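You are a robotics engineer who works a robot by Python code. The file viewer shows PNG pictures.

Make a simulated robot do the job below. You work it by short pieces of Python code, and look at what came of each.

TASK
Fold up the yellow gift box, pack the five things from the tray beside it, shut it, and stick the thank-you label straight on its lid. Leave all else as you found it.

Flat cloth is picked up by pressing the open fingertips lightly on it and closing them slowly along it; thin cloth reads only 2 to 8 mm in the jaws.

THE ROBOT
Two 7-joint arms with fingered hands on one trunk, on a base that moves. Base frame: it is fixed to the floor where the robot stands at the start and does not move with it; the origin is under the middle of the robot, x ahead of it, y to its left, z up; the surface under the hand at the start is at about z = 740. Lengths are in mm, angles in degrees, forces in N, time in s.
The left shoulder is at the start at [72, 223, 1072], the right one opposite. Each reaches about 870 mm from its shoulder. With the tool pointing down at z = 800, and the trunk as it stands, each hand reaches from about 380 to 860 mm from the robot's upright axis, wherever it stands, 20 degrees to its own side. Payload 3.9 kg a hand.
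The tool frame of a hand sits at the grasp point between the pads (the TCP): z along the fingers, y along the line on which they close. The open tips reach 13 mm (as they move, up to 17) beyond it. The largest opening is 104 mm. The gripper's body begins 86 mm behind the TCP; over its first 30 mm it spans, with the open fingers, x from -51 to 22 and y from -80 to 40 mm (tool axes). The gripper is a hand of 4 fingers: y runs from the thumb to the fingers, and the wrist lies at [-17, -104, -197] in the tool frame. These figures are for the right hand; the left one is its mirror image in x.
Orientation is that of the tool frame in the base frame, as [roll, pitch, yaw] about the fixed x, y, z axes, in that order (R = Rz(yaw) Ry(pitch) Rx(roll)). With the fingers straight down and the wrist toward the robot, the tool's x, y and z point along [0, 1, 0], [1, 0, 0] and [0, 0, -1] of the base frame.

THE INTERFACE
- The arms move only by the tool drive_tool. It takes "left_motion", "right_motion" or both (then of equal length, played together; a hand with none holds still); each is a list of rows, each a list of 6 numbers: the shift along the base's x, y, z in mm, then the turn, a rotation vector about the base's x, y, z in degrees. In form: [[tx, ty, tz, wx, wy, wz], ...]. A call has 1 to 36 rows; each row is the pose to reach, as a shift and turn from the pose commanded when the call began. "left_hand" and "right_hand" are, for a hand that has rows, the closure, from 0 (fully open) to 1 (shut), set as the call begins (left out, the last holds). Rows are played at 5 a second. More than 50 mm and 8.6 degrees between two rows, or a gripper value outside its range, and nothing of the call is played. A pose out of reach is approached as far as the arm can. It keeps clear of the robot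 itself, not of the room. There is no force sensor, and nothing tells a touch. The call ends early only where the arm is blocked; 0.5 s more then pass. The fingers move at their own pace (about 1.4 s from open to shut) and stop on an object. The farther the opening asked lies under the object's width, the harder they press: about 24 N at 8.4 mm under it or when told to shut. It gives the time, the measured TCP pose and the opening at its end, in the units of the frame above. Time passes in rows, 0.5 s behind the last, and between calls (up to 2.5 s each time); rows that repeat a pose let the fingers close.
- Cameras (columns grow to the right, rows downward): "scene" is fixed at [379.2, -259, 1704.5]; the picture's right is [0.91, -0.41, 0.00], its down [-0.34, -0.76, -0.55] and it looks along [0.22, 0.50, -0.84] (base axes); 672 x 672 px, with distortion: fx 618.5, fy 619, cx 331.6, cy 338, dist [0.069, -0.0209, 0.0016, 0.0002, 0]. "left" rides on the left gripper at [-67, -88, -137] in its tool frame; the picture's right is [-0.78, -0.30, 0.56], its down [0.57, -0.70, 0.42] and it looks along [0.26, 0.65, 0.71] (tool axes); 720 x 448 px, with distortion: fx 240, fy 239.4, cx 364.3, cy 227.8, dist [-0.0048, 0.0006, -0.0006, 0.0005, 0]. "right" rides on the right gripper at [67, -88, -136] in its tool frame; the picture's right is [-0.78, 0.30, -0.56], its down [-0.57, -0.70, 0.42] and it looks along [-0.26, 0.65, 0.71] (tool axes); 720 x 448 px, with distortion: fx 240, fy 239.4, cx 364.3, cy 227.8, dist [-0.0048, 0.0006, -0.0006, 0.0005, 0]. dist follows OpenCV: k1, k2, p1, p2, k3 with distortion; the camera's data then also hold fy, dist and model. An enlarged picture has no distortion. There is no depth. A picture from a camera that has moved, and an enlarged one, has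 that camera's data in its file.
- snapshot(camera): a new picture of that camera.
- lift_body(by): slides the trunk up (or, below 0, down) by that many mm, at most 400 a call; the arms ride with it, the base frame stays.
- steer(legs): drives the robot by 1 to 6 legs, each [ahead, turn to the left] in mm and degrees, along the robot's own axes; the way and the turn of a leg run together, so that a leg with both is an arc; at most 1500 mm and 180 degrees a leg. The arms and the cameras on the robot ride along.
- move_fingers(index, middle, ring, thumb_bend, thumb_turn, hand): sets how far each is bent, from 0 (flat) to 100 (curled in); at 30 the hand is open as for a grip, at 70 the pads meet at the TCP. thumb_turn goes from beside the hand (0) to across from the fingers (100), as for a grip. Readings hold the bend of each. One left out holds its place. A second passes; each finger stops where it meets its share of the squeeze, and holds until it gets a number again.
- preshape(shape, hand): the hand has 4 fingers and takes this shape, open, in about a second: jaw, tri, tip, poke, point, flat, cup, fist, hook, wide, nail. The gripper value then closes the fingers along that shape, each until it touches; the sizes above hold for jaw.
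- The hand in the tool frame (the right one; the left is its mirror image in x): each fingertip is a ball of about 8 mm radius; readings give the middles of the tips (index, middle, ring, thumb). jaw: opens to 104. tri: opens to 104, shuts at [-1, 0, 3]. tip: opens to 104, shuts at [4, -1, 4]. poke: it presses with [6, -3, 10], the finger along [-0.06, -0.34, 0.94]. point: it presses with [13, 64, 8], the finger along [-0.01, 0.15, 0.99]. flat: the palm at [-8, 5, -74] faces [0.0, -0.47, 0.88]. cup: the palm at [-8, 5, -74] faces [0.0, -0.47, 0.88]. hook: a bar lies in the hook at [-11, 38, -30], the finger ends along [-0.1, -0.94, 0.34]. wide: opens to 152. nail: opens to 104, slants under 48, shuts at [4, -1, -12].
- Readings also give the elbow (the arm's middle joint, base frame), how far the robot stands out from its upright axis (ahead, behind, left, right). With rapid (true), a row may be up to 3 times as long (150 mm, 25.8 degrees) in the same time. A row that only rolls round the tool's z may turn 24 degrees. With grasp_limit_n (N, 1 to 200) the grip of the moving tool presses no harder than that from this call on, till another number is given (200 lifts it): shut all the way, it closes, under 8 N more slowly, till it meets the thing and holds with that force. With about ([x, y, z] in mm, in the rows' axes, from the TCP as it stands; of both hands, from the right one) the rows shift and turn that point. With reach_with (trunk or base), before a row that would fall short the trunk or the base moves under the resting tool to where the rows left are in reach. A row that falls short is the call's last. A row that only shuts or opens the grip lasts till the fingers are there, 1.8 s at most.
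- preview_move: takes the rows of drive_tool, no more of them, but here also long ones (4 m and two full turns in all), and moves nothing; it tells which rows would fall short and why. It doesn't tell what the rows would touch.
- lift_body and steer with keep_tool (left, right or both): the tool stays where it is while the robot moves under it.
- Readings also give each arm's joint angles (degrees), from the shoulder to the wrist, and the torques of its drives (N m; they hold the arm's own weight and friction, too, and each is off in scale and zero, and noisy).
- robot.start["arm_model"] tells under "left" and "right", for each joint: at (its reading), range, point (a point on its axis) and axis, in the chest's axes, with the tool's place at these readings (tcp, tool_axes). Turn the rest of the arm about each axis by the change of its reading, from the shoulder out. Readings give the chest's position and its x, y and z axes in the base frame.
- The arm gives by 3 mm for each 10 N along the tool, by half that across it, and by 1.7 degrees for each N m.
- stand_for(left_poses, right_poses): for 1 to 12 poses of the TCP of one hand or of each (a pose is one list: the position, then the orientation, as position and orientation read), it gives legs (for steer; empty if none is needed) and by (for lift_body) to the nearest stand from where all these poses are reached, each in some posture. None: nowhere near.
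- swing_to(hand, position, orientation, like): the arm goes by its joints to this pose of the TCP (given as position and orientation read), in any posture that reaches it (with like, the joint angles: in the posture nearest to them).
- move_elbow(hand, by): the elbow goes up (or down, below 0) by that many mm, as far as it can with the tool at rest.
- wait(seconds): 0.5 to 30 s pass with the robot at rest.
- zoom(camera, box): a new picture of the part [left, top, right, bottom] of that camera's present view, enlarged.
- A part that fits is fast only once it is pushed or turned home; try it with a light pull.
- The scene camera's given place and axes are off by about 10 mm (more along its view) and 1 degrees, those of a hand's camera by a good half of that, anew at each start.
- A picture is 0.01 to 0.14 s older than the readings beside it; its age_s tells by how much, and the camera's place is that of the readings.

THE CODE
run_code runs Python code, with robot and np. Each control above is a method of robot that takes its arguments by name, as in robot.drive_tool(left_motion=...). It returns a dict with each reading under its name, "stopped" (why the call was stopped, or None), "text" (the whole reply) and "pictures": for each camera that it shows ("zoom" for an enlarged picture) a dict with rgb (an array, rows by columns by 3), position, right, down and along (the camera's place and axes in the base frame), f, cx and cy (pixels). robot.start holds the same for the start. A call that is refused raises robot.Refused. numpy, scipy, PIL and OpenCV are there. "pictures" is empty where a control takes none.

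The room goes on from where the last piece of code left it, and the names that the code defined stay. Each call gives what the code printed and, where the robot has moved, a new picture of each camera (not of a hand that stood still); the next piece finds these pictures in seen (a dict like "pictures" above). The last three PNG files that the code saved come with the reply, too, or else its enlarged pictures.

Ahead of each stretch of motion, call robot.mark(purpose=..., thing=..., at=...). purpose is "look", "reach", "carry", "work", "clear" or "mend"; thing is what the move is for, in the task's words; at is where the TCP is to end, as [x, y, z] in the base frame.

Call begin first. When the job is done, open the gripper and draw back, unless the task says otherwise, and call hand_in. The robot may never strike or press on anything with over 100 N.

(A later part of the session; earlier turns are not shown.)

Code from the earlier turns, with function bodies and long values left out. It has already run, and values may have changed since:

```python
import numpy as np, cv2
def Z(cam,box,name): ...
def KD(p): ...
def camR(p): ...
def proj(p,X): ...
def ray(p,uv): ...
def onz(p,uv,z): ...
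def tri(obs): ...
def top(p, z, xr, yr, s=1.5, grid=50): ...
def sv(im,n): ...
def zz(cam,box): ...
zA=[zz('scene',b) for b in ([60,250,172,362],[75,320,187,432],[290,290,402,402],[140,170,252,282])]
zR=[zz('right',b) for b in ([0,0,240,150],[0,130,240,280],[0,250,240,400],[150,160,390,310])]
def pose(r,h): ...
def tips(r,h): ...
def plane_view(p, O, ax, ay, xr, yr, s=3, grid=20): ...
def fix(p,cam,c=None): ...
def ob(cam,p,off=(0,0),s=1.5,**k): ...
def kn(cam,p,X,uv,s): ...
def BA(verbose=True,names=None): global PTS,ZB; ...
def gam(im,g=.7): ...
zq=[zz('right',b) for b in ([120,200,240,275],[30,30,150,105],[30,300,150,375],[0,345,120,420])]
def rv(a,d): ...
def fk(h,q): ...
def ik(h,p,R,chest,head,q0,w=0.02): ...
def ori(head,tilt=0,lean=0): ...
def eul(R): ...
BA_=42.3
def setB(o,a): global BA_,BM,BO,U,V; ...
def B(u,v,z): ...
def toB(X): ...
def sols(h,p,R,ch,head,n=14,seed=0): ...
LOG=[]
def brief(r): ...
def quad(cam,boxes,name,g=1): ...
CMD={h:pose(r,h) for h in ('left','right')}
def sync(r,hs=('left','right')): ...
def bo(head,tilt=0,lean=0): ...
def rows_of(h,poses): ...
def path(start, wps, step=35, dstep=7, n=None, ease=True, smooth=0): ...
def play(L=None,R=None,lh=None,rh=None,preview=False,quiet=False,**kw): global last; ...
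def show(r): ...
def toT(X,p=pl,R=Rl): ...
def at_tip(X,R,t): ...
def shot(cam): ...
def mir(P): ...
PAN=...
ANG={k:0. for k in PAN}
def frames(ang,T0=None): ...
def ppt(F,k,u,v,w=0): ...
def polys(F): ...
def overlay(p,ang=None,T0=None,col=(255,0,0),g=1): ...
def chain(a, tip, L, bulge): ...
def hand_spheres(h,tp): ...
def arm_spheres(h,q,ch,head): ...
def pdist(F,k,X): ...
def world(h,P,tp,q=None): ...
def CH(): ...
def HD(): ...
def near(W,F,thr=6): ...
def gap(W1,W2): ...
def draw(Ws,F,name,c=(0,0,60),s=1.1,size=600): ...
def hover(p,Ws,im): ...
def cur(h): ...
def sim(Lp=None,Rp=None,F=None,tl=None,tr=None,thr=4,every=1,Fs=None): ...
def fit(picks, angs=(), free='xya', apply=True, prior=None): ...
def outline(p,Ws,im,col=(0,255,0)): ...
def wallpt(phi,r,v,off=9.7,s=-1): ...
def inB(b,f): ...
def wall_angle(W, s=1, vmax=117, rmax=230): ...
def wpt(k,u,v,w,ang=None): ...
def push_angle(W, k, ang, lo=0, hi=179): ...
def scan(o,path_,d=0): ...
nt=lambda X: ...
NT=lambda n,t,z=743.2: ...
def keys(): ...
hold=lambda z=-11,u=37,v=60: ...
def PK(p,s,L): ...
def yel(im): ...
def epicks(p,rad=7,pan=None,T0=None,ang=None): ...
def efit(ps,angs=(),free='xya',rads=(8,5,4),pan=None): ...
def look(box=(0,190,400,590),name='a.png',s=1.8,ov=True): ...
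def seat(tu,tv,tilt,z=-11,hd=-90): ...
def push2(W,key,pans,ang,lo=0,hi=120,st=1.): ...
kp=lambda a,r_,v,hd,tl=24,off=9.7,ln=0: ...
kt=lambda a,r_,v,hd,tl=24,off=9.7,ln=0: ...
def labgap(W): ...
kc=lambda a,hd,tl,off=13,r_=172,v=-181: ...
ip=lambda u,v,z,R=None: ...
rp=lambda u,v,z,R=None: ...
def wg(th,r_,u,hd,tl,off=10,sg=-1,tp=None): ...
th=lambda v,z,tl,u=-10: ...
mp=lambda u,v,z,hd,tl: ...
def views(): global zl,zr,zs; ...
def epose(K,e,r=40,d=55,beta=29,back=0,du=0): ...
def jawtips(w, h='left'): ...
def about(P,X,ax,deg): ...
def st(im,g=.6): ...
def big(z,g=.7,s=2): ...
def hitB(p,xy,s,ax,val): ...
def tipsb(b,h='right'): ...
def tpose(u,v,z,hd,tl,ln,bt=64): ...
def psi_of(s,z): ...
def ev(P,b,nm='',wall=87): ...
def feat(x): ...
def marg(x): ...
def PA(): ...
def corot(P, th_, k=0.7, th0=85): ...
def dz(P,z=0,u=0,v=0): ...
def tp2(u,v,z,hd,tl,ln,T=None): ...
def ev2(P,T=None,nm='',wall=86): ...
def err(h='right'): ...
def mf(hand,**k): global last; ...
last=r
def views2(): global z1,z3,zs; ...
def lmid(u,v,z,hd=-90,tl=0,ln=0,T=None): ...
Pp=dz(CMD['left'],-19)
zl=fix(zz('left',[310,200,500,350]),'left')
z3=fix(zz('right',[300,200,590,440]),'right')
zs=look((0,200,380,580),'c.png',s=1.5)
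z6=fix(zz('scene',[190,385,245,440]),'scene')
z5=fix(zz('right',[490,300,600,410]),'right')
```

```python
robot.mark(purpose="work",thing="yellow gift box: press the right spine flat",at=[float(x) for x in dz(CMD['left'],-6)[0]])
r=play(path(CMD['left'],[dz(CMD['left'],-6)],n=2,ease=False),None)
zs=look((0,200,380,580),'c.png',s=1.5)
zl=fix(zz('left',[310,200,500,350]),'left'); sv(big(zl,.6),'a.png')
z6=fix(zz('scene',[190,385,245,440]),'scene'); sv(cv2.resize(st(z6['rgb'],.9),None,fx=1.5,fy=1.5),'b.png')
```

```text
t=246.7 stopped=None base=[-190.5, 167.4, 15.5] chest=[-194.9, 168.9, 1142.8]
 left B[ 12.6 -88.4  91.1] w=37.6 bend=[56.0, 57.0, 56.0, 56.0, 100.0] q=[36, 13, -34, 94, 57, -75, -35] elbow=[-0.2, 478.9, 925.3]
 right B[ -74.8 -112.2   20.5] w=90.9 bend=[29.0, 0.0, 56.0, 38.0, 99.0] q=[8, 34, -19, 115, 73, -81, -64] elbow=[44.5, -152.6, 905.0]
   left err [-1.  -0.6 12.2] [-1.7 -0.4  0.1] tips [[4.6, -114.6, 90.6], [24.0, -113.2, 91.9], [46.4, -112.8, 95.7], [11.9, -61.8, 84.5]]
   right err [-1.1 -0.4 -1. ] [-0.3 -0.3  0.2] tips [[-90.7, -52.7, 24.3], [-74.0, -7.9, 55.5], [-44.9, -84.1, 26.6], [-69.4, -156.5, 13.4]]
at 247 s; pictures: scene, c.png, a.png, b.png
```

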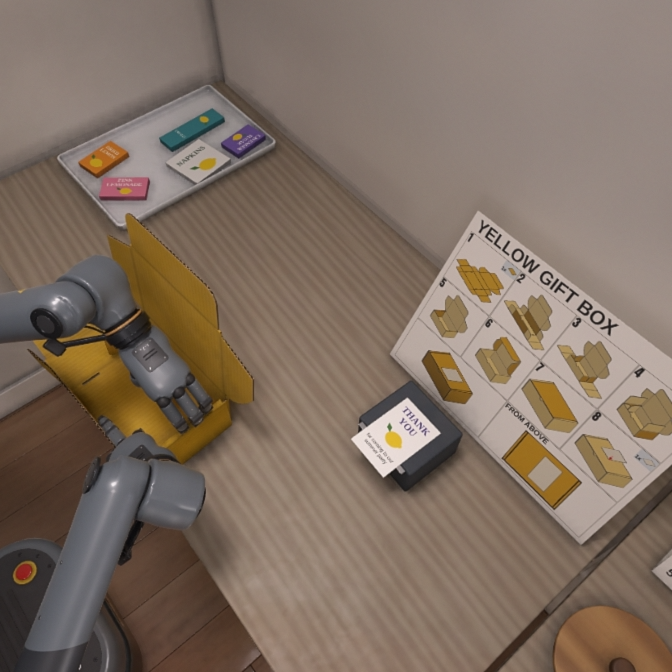

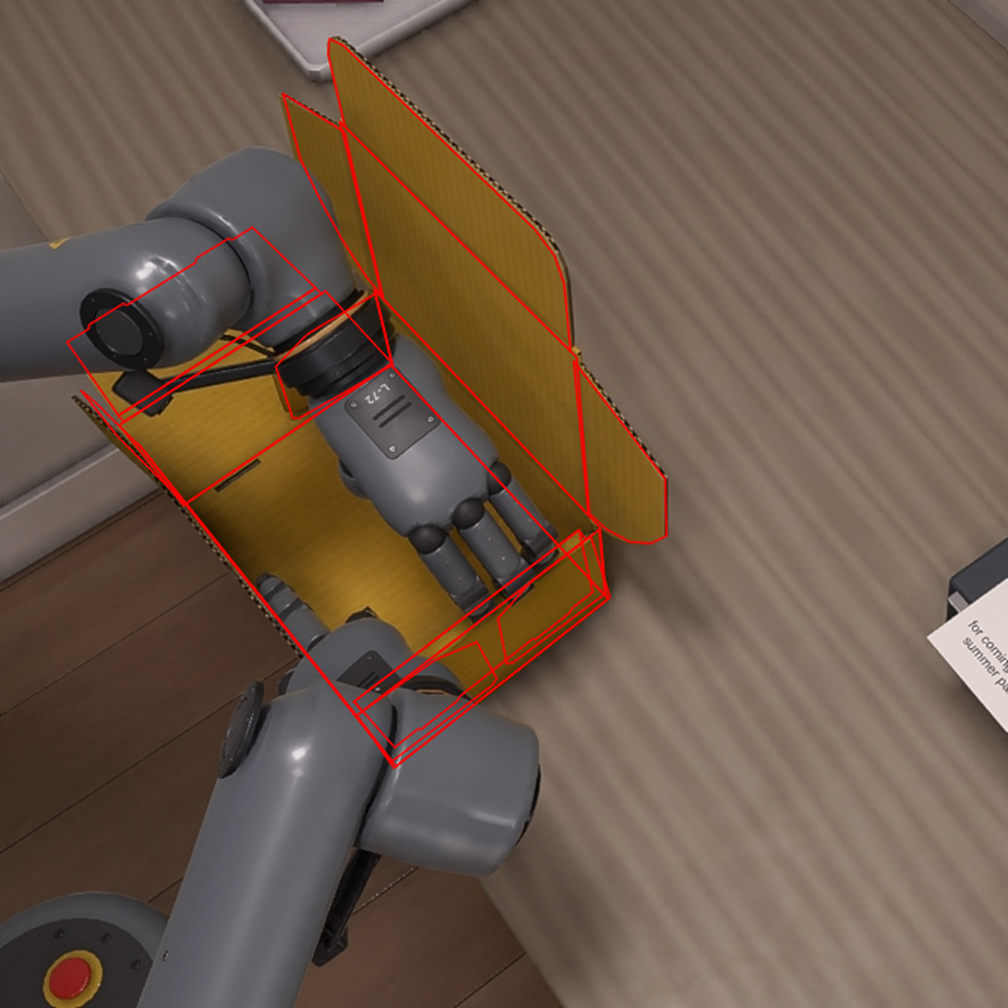

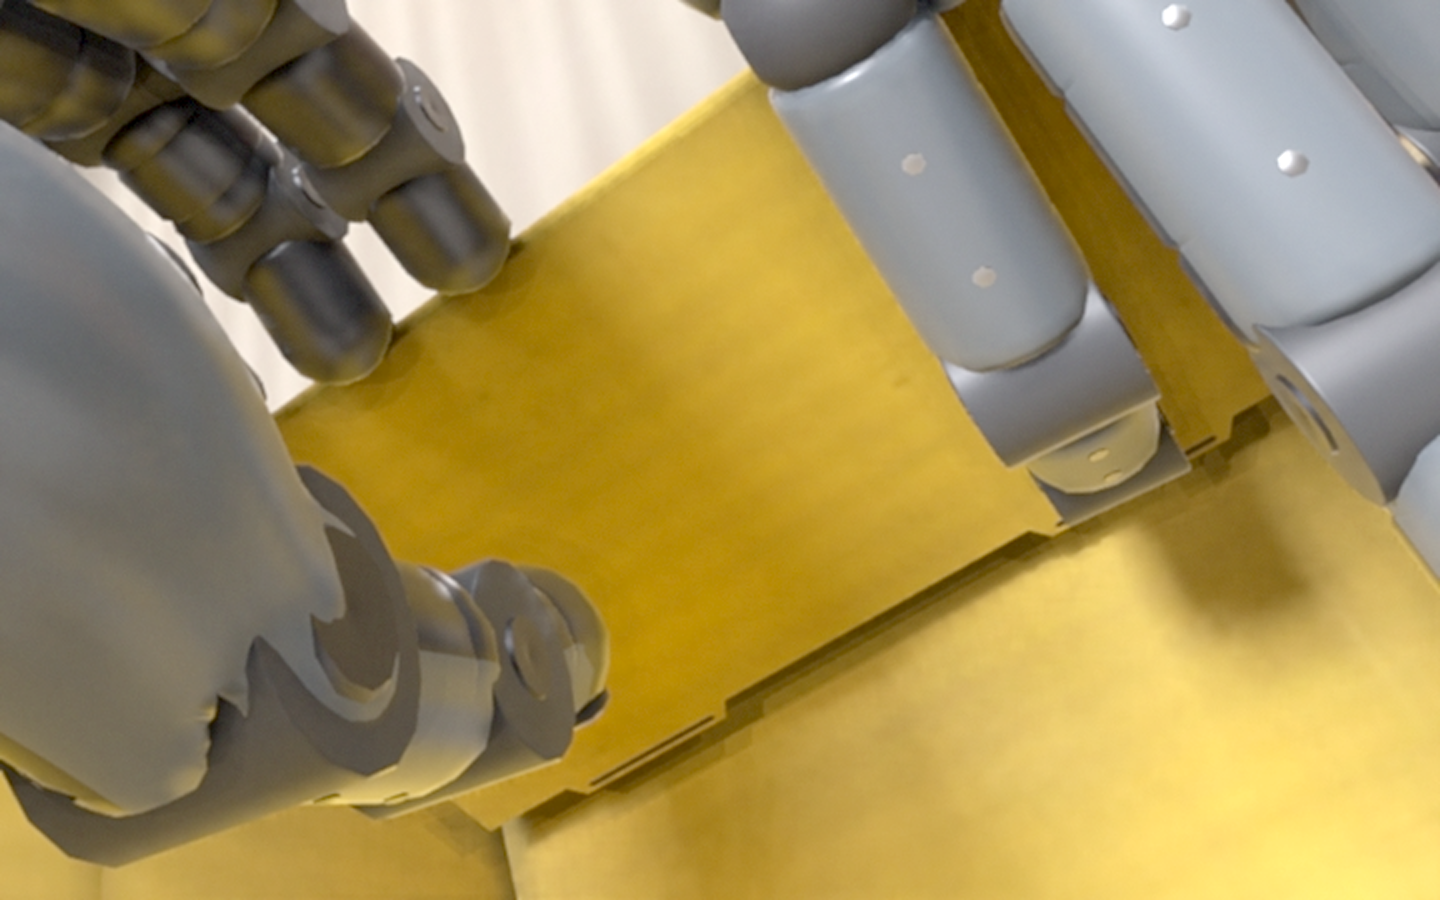

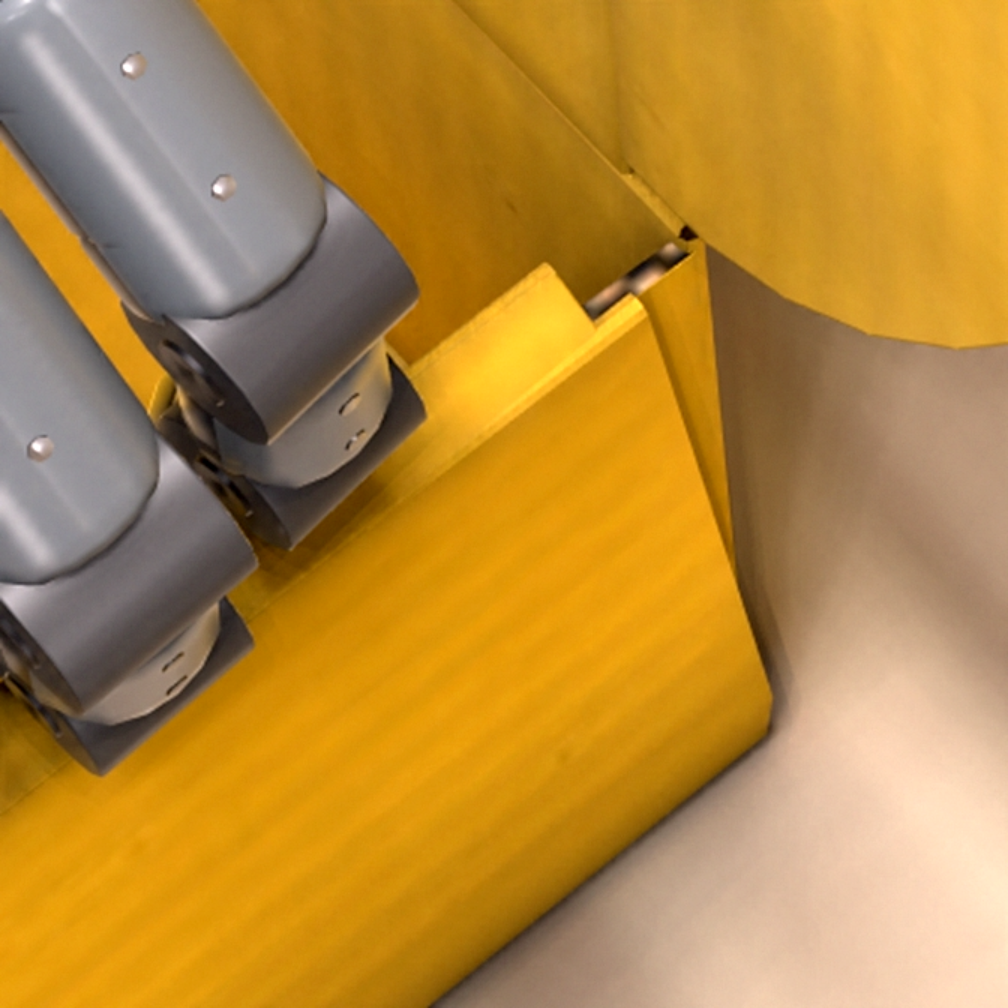

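```python
out=[]
for k,v in list(globals().items()):
    if isinstance(v,dict) and 'rgb' in v and 'position' in v:
        out.append((k,v['rgb'].shape,round(float(v['f'])),np.round(v['position']).tolist()))
    elif isinstance(v,(list,tuple)) and len(v) and isinstance(v[0],dict) and 'rgb' in v[0]:
        out.append((k,'list',len(v)))
    elif isinstance(v,dict) and len(v) and all(isinstance(x,dict) and 'rgb' in x for x in v.values()):
        out.append((k,'dict',list(v)))
for o in out: print(o)
print(len(LOG),sum(1 for r_ in LOG if r_.get('pictures')))
```

```text
('seen', 'dict', ['scene', 'right', 'left'])
('v', (448, 720, 3), 240, [195.0, 286.0, 886.0])
('zs', (672, 672, 3), 1104, [392.0, -255.0, 1687.0])
('zA', 'list', 4)
('zL', 'list', 4)
('zR', 'list', 4)
('zh', (672, 672, 3), 2097, [379.0, -259.0, 1704.0])
('z', (672, 672, 3), 1132, [392.0, -255.0, 1687.0])
('zr', (450, 720, 3), 324, [219.0, 34.0, 917.0])
('sc', (672, 672, 3), 1231, [394.0, -254.0, 1682.0])
('zhf', (672, 672, 3), 2097, [394.0, -254.0, 1682.0])
('zq', 'list', 4)
('zq2', 'list', 4)
('zq3', 'list', 4)
('zR1', 'list', 4)
('zL1', 'list', 4)
('zS1', 'list', 2)
('zR2', 'list', 4)
('zS2', 'list', 4)
('zL3', 'list', 4)
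('zR3', 'list', 4)
('zS3', 'list', 2)
('pl', (448, 720, 3), 240, [249.0, 302.0, 946.0])
('zc', (672, 672, 3), 2995, [392.0, -255.0, 1687.0])
('pz', (672, 672, 3), 1212, [392.0, -255.0, 1687.0])
('pl_', (448, 720, 3), 240, [34.0, 614.0, 941.0])
('z1', (450, 720, 3), 671, [139.0, 472.0, 843.0])
('z2', (672, 672, 3), 3491, [392.0, -255.0, 1687.0])
('z3', (450, 720, 3), 446, [239.0, 57.0, 879.0])
('za', (672, 672, 3), 1608, [392.0, -255.0, 1687.0])
('zb', (672, 672, 3), 1604, [392.0, -255.0, 1687.0])
('zr2', (450, 720, 3), 632, [392.0, 254.0, 887.0])
('zl', (450, 720, 3), 716, [247.0, 302.0, 950.0])
('ps', (672, 672, 3), 618, [392.0, -255.0, 1687.0])
('pr', (448, 720, 3), 240, [238.0, 62.0, 876.0])
('zr3', (450, 720, 3), 714, [234.0, 36.0, 879.0])
('pr0', (448, 720, 3), 240, [198.0, -186.0, 674.0])
('z4', (450, 720, 3), 1266, [134.0, 470.0, 832.0])
('zl2', (450, 720, 3), 535, [148.0, 475.0, 869.0])
('z5', (450, 720, 3), 970, [239.0, 57.0, 879.0])
('z6', (672, 672, 3), 7583, [392.0, -255.0, 1687.0])
('z3w', (450, 720, 3), 281, [240.0, 56.0, 885.0])
91 0
at 247 s; pictures: none, as the robot has not moved
```

```python
ims=[]
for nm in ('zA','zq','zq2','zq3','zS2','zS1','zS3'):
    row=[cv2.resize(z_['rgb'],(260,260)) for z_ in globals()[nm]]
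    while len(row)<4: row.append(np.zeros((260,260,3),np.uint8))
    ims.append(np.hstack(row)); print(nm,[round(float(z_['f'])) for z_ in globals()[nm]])
sv(np.vstack(ims[:4]),'a.png'); sv(np.vstack(ims[4:]),'b.png')
ims=[]
for nm in ('zL','zR','zR1','zL1','zR2','zL3','zR3'):
    ims.append(np.hstack([cv2.resize(gam(z_['rgb']),(360,225)) for z_ in globals()[nm]]))
sv(np.vstack(ims),'c.png')
```

```text
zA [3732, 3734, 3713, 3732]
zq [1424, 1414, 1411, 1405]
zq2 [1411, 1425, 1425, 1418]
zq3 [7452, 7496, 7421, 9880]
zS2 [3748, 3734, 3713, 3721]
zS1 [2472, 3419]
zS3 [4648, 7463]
at 247 s; pictures: a.png, b.png, c.png
```

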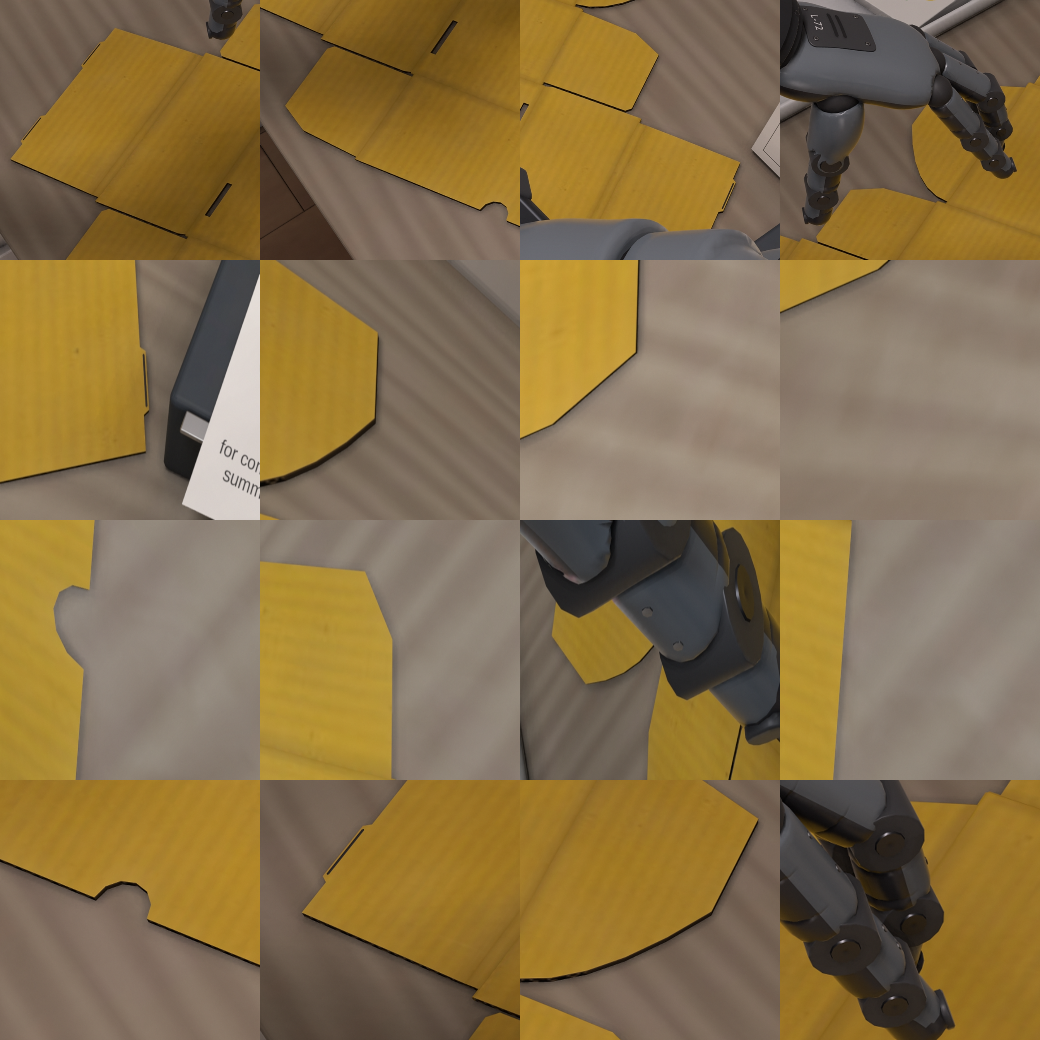

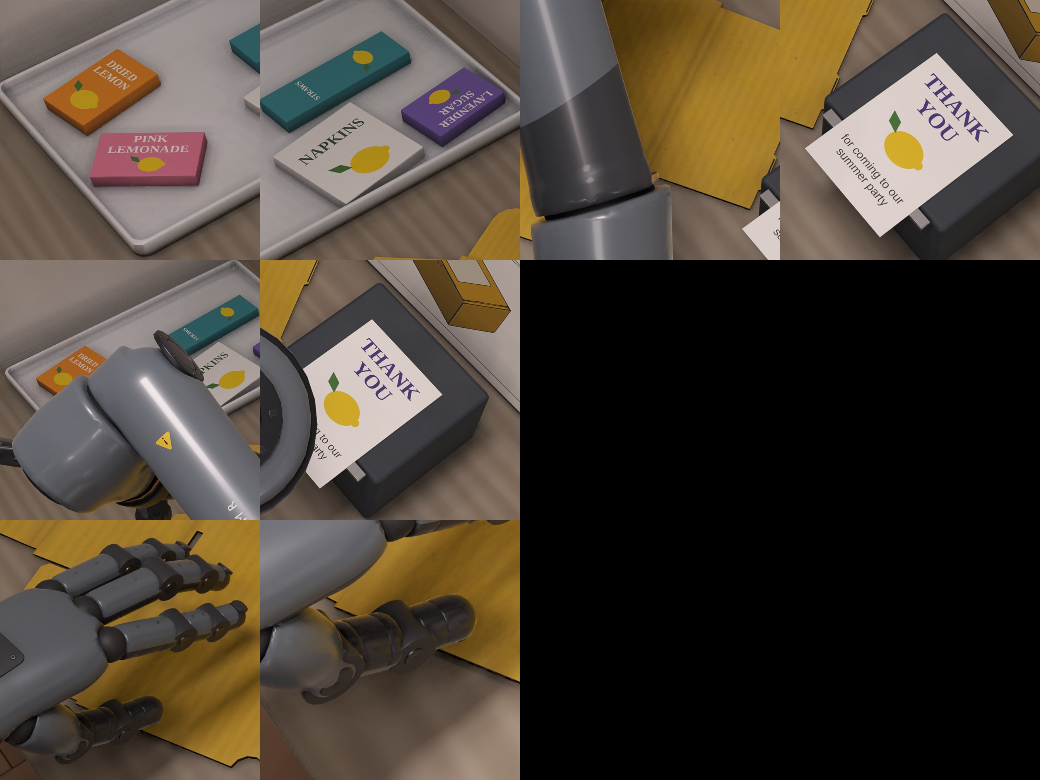

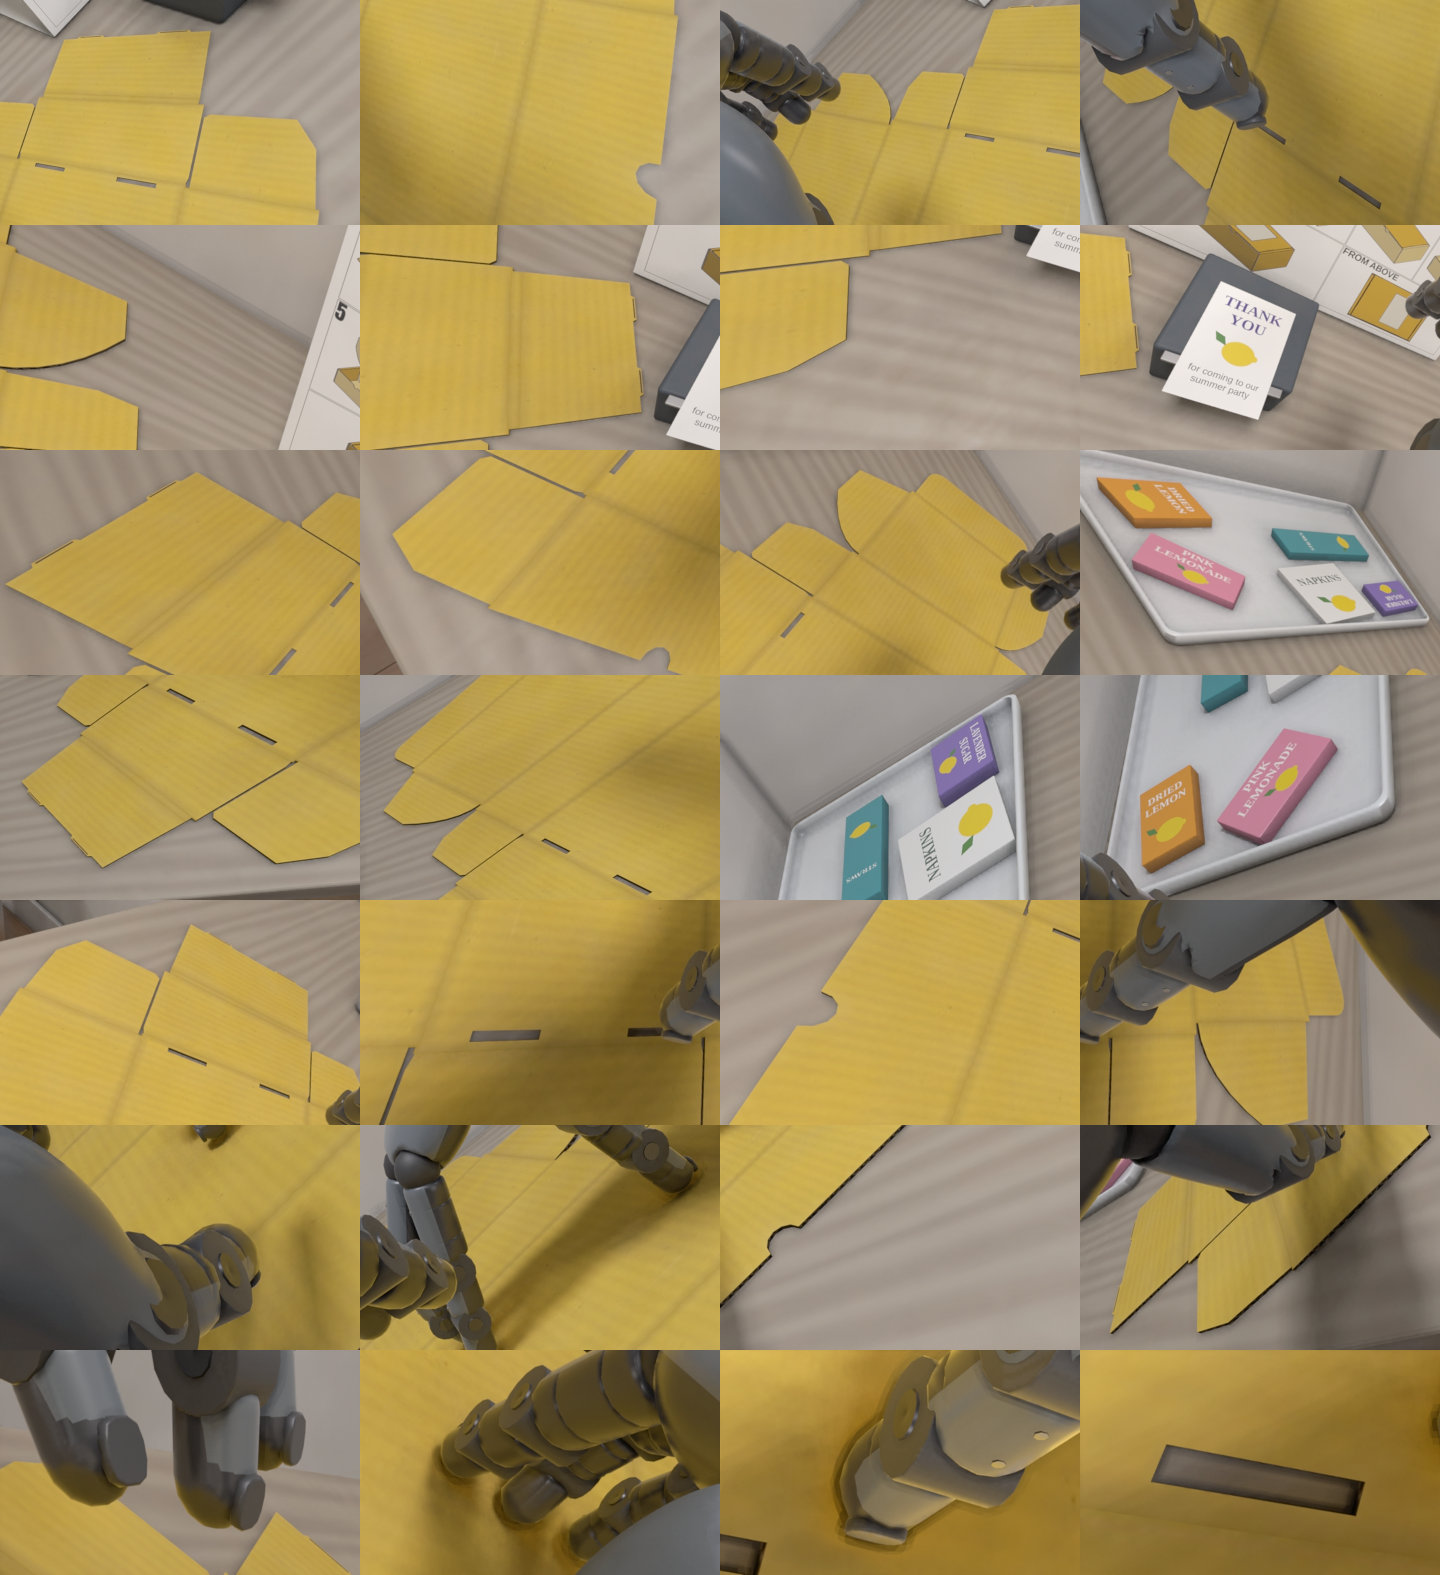

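```python
sv(cv2.resize(st(zq[0]['rgb'],.9),None,fx=2,fy=2,interpolation=cv2.INTER_CUBIC),'a.png')
sv(cv2.resize(st(zA[0]['rgb'],.9),None,fx=2,fy=2,interpolation=cv2.INTER_CUBIC),'b.png')
sv(cv2.resize(st(zR[1]['rgb'],1.5),None,fx=2,fy=2,interpolation=cv2.INTER_CUBIC),'c.png')
print(zq[0]['position'],zA[0]['position'],zR[1]['position'])
```

```text
[ 484.5   43.1 1142.9] [ 379.2 -259.  1704.5] [ 484.5   43.1 1142.9]
at 247 s; pictures: a.png, b.png, c.png
```

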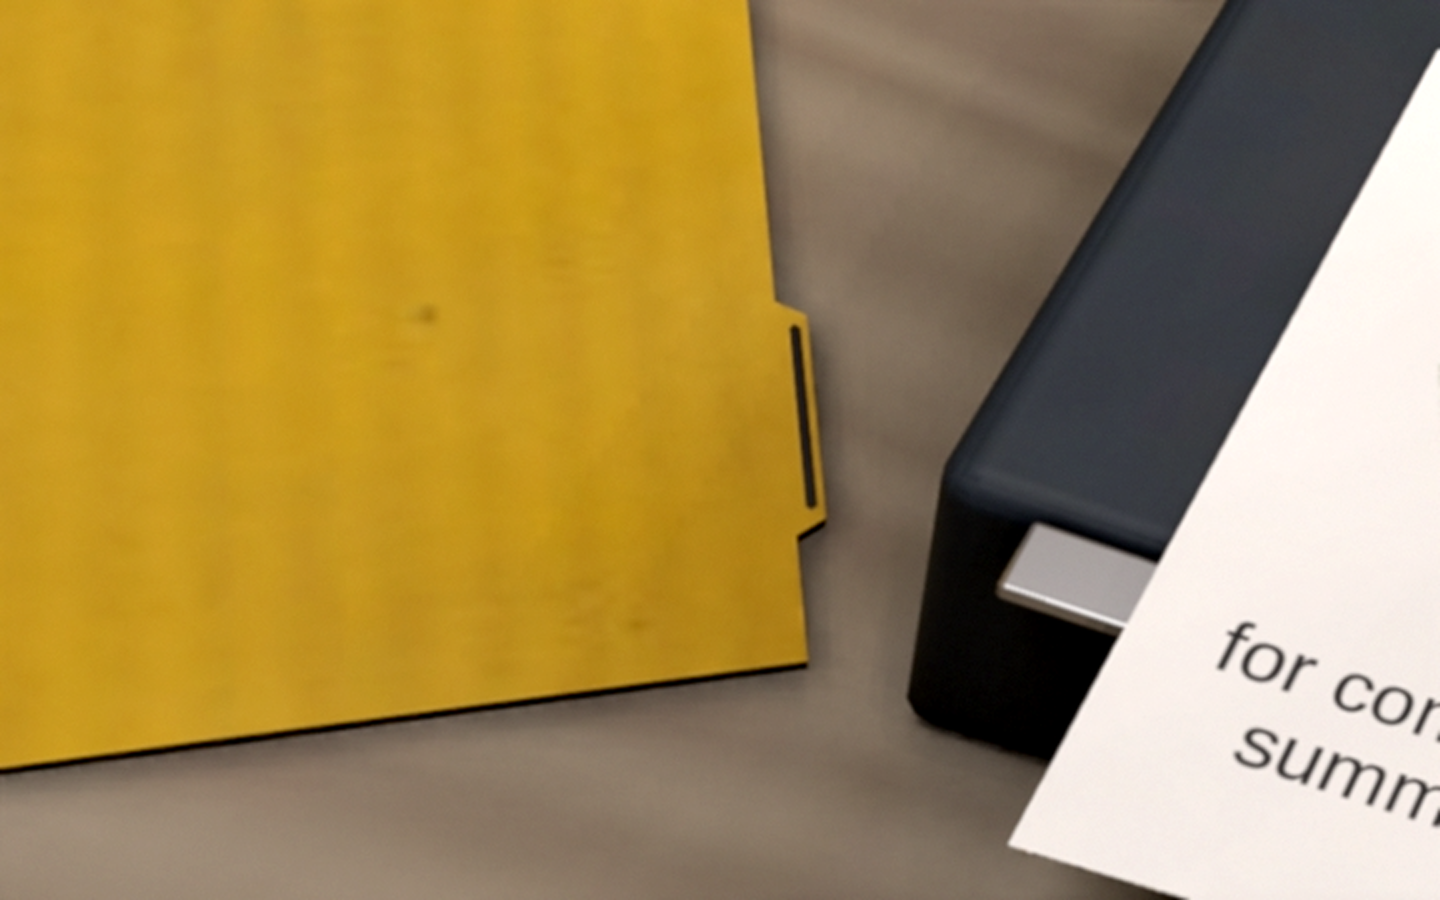

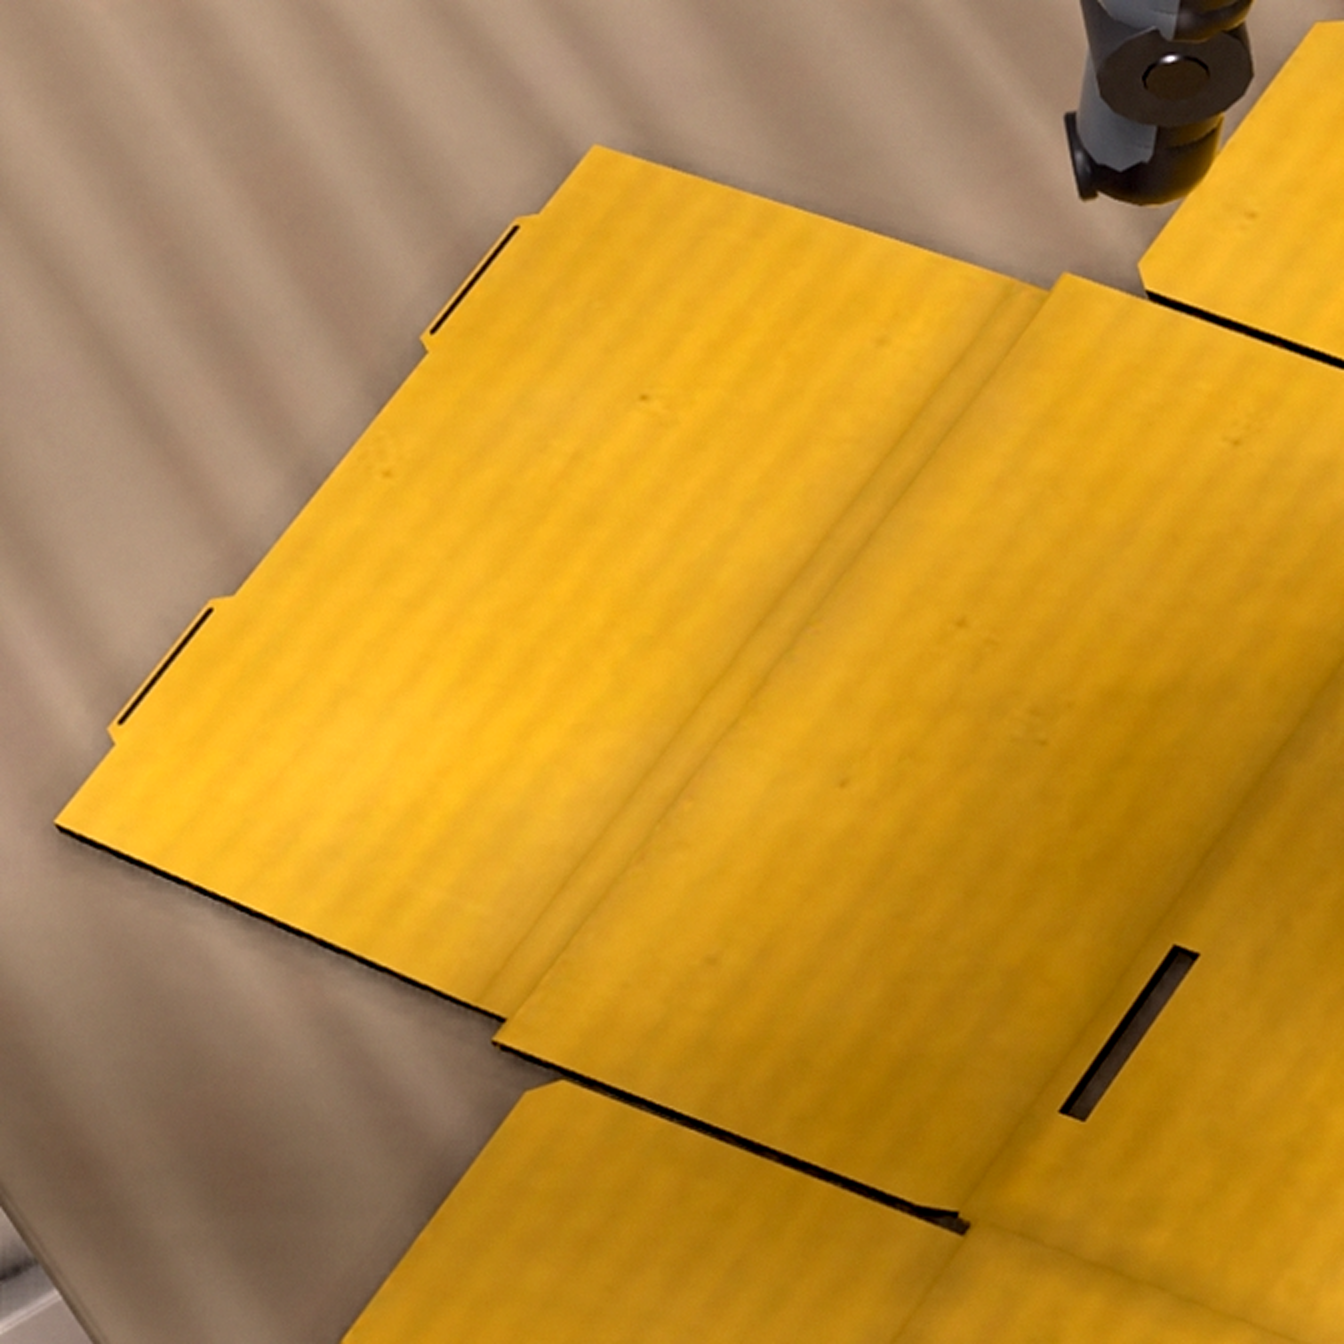

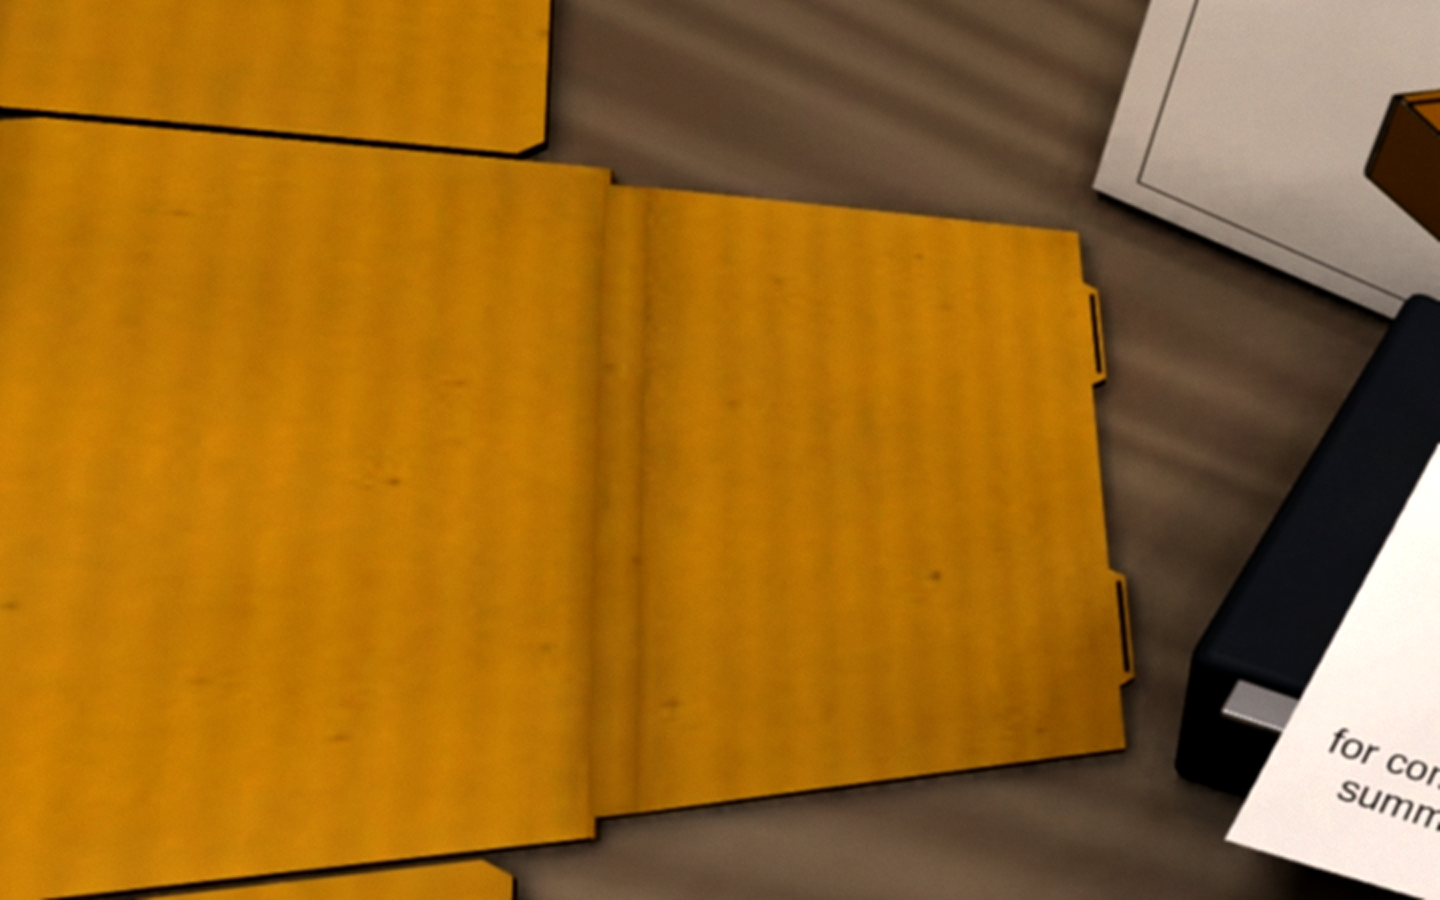

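```python
import inspect
p=shot('scene'); sv(p['rgb'],'a.png')
pl=shot('left'); sv(big(pl,0.7,1.6) if False else st(pl['rgb']),'b.png')
pr=shot('right'); sv(st(pr['rgb']),'c.png')
print(PAN)
```

```text
{'base': (None, None, None, [(-79, -120), (79, -120), (79, 120), (-79, 120)]), 'F': ('base', (-79, 0), (-1, 0), [(-79, -117.7), (-160, -117.7), (-160, -11), (-149, 0), (-160, 11), (-160, 117.7), (-79, 117.7)]), 'K': ('base', (79, 0), (1, 0), [(79, -117.7), (160, -117.7), (160, 117.7), (79, 117.7)]), 'lid': ('K', (160, 0), (1, 0), [(160, -108), (314, -110), (314, 110), (160, 108)]), 'tuck': ('lid', (314, 0), (1, 0), [(314, -105), (368, -105), (383, -99), (389, -84), (389, 84), (383, 99), (368, 105), (314, 105)]), 'eLF': ('F', (0, 117), (0, 1), [(-81.5, 117), (-156.5, 117), (-154.3, 167.6), (-141.5, 192.2), (-86.5, 192.2), (-82.5, 188)]), 'eRF': ('F', (0, -117), (0, -1), [(-81.5, -117), (-156.5, -117), (-154.3, -167.6), (-141.5, -192.2), (-86.5, -192.2), (-82.5, -188)]), 'eLB': ('K', (0, 117), (0, 1), [(81.5, 117), (156.5, 117), (154.3, 167.6), (141.5, 192.2), (86.5, 192.2), (82.5, 188)]), 'eRB': ('K', (0, -117), (0, -1), [(81.5, -117), (156.5, -117), (154.3, -167.6), (141.5, -192.2), (86.5, -192.2), (82.5, -188)]), 'dL': ('lid', (0, 107), (0, 1), [(163, 107), (166, 125), (180, 147), (203, 167), (228.3, 181.2), (283.3, 181.2), (308, 107)]), 'dR': ('lid', (0, -107), (0, -1), [(163, -107), (166, -125), (180, -147), (203, -167), (228.3, -181.2), (283.3, -181.2), (308, -107)]), 'sL': ('base', (0, 120), (0, 1), [(-80.4, 120), (80.4, 120), (80.4, 203), (-80.4, 203)]), 'pL': ('sL', (0, 203), (0, 1), [(-77, 203), (77, 203), (77, 210), (-77, 210)]), 'iL': ('pL', (0, 210), (0, 1), [(-77, 210), (77, 210), (73.2, 287.5), (57, 287.5), (55, 290.5), (29, 290.5), (27, 287.5), (-27, 287.5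), (-29, 290.5), (-55, 290.5), (-57, 287.5), (-73.2, 287.5)]), 'sR': ('base', (0, -120), (0, -1), [(-80.4, -120), (80.4, -120), (80.4, -203), (-80.4, -203)]), 'pR': ('sR', (0, -203), (0, -1), [(-77, -203), (77, -203), (77, -210), (-77, -210)]), 'iR': ('pR', (0, -210), (0, -1), [(-77, -210), (77, -210), (73.2, -287.5), (57, -287.5), (55, -290.5), (29, -290.5), (27, -287.5), (-27, -287.5), (-29, -290.5), (-55, -290.5), (-57, -287.5), (-73.2, -287.5)])}
at 247 s; pictures: a.png, b.png, c.png
```

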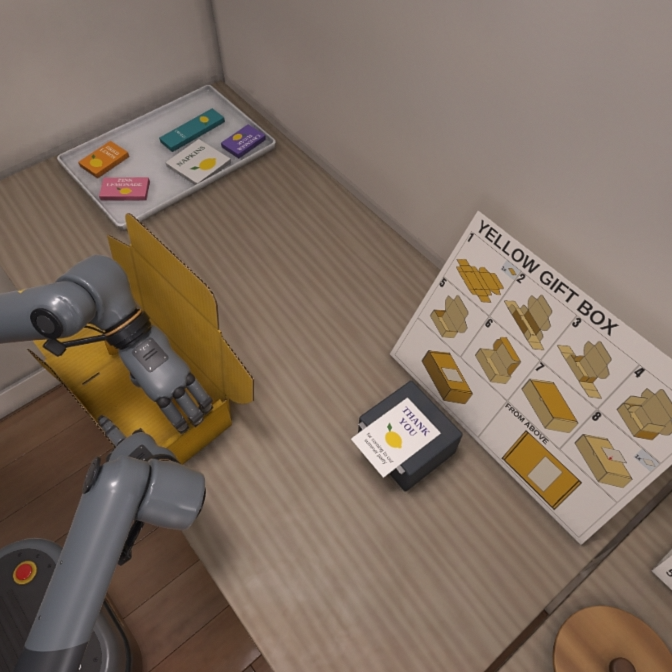

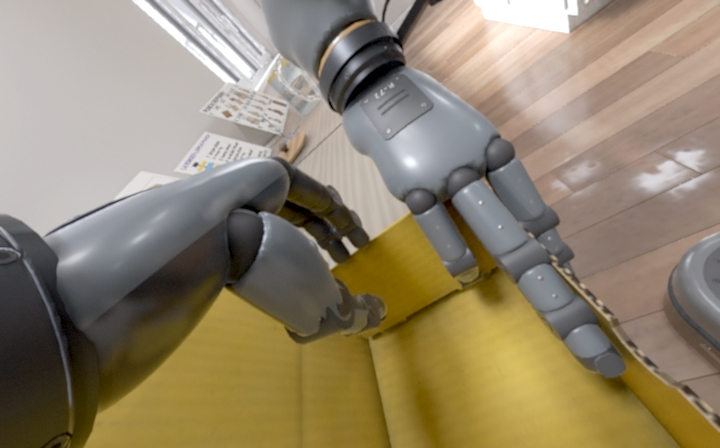

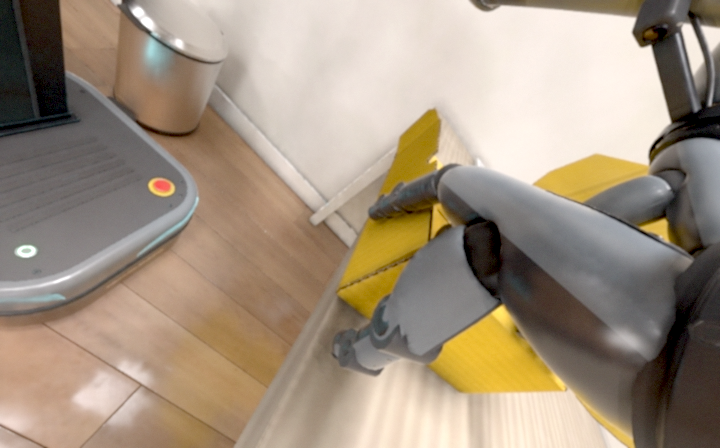

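```python
z1=zz('left',[340,230,520,380]); sv(st(z1['rgb']),'a.png')
z2=zz('scene',[415,280,495,360]); sv(z2['rgb'],'b.png')
z3=zz('scene',[120,350,260,490]); sv(st(z3['rgb']),'c.png')
print(z1['rgb'].shape)
print(last['text'] if 'text' in last else last.keys())
```

```text
(450, 720, 3)
time_s: 246.7
left_position: [351.5, 228.3, 834.3]
left_orientation: [172.3, -2.3, 20.4]
left_width: 37.6
left_shape: wide
left_bend: [56.0, 57.0, 56.0, 56.0, 100.0]
left_fingertips: [[-8.9, 25.7, 3.6], [10.6, 25.0, 3.0], [33.1, 25.7, 0.2], [-0.1, -27.2, 3.0]]
left_joint angles: [36.0, 12.6, -34.3, 94.4, 57.2, -74.7, -34.6]
left_joint torques: [4.91, 2.47, -0.68, -1.2, -1.08, -2.21, -0.39]
left_elbow: [-0.2, 478.9, 925.3]
right_position: [276.2, 177.9, 763.7]
right_orientation: [173.3, 7.3, -158.0]
right_width: 90.9
right_shape: fingers
right_bend: [29.0, 0.0, 56.0, 38.0, 99.0]
right_fingertips: [[11.7, 60.5, 1.7], [-11.5, 107.3, -21.4], [-32.1, 26.3, 1.0], [-1.8, -45.1, 2.1]]
right_joint angles: [8.5, 33.9, -19.4, 114.9, 72.6, -80.9, -63.6]
right_joint torques: [10.6, 4.86, 6.63, 6.39, -0.56, 0.24, 0.11]
right_elbow: [44.5, -152.6, 905.0]
left joints allow a turn about the tool's z of: [110.0, -80.0]
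trunk travel left (down, up): [-595.0, 345.0]
robot x, y, heading: [-190.5, 167.4, 15.5]
stands out: [593.0, 244.0, 319.0, 450.0]
chest position: [-194.9, 168.9, 1142.8]
chest axes: [[0.9639, 0.2661, 0.002], [-0.2661, 0.9639, -0.0006], [-0.0021, 0.0, 1.0]]
at 247 s; pictures: a.png, b.png, c.png
```

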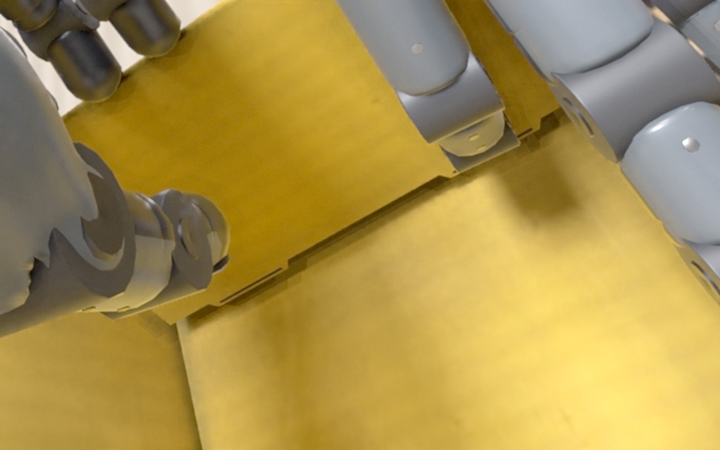

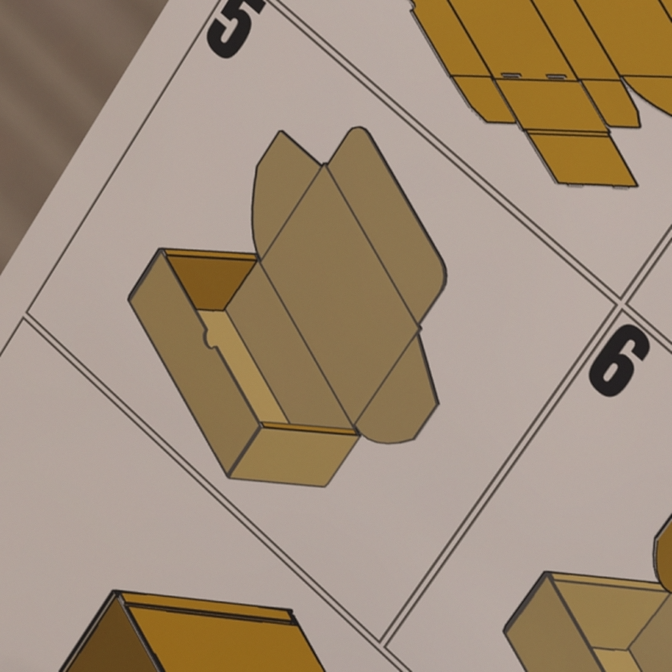

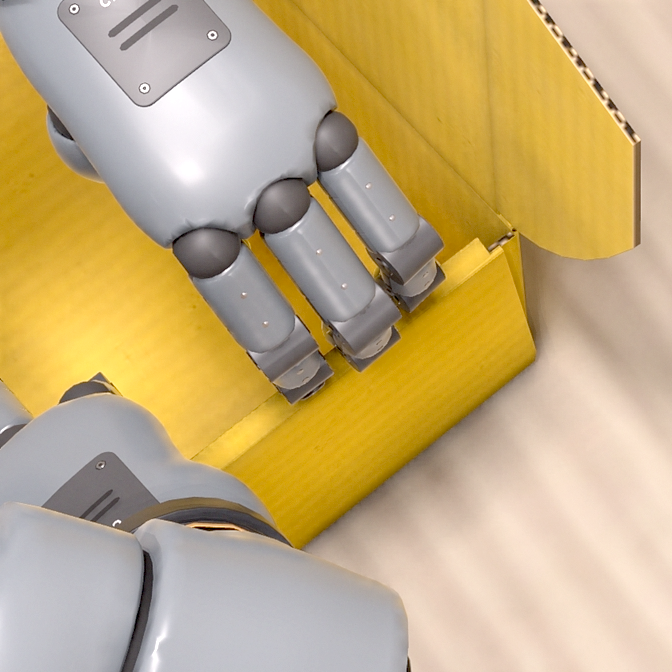

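```python
z1=zz('left',[375,278,435,322]); sv(st(z1['rgb']),'a.png')
z2=zz('left',[445,250,505,294]); sv(st(z2['rgb']),'b.png')
print(z1['rgb'].shape, z1['f'])
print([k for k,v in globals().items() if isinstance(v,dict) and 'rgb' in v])
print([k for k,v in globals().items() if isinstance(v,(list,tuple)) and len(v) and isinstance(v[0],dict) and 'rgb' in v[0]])
```

```text
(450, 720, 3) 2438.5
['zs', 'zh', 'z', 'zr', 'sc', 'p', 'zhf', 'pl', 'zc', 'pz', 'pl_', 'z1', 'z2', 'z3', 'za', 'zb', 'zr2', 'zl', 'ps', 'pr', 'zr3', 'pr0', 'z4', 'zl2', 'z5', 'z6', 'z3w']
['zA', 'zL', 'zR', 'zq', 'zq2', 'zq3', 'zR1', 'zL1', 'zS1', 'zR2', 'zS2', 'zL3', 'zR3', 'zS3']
at 247 s; pictures: a.png, b.png
```

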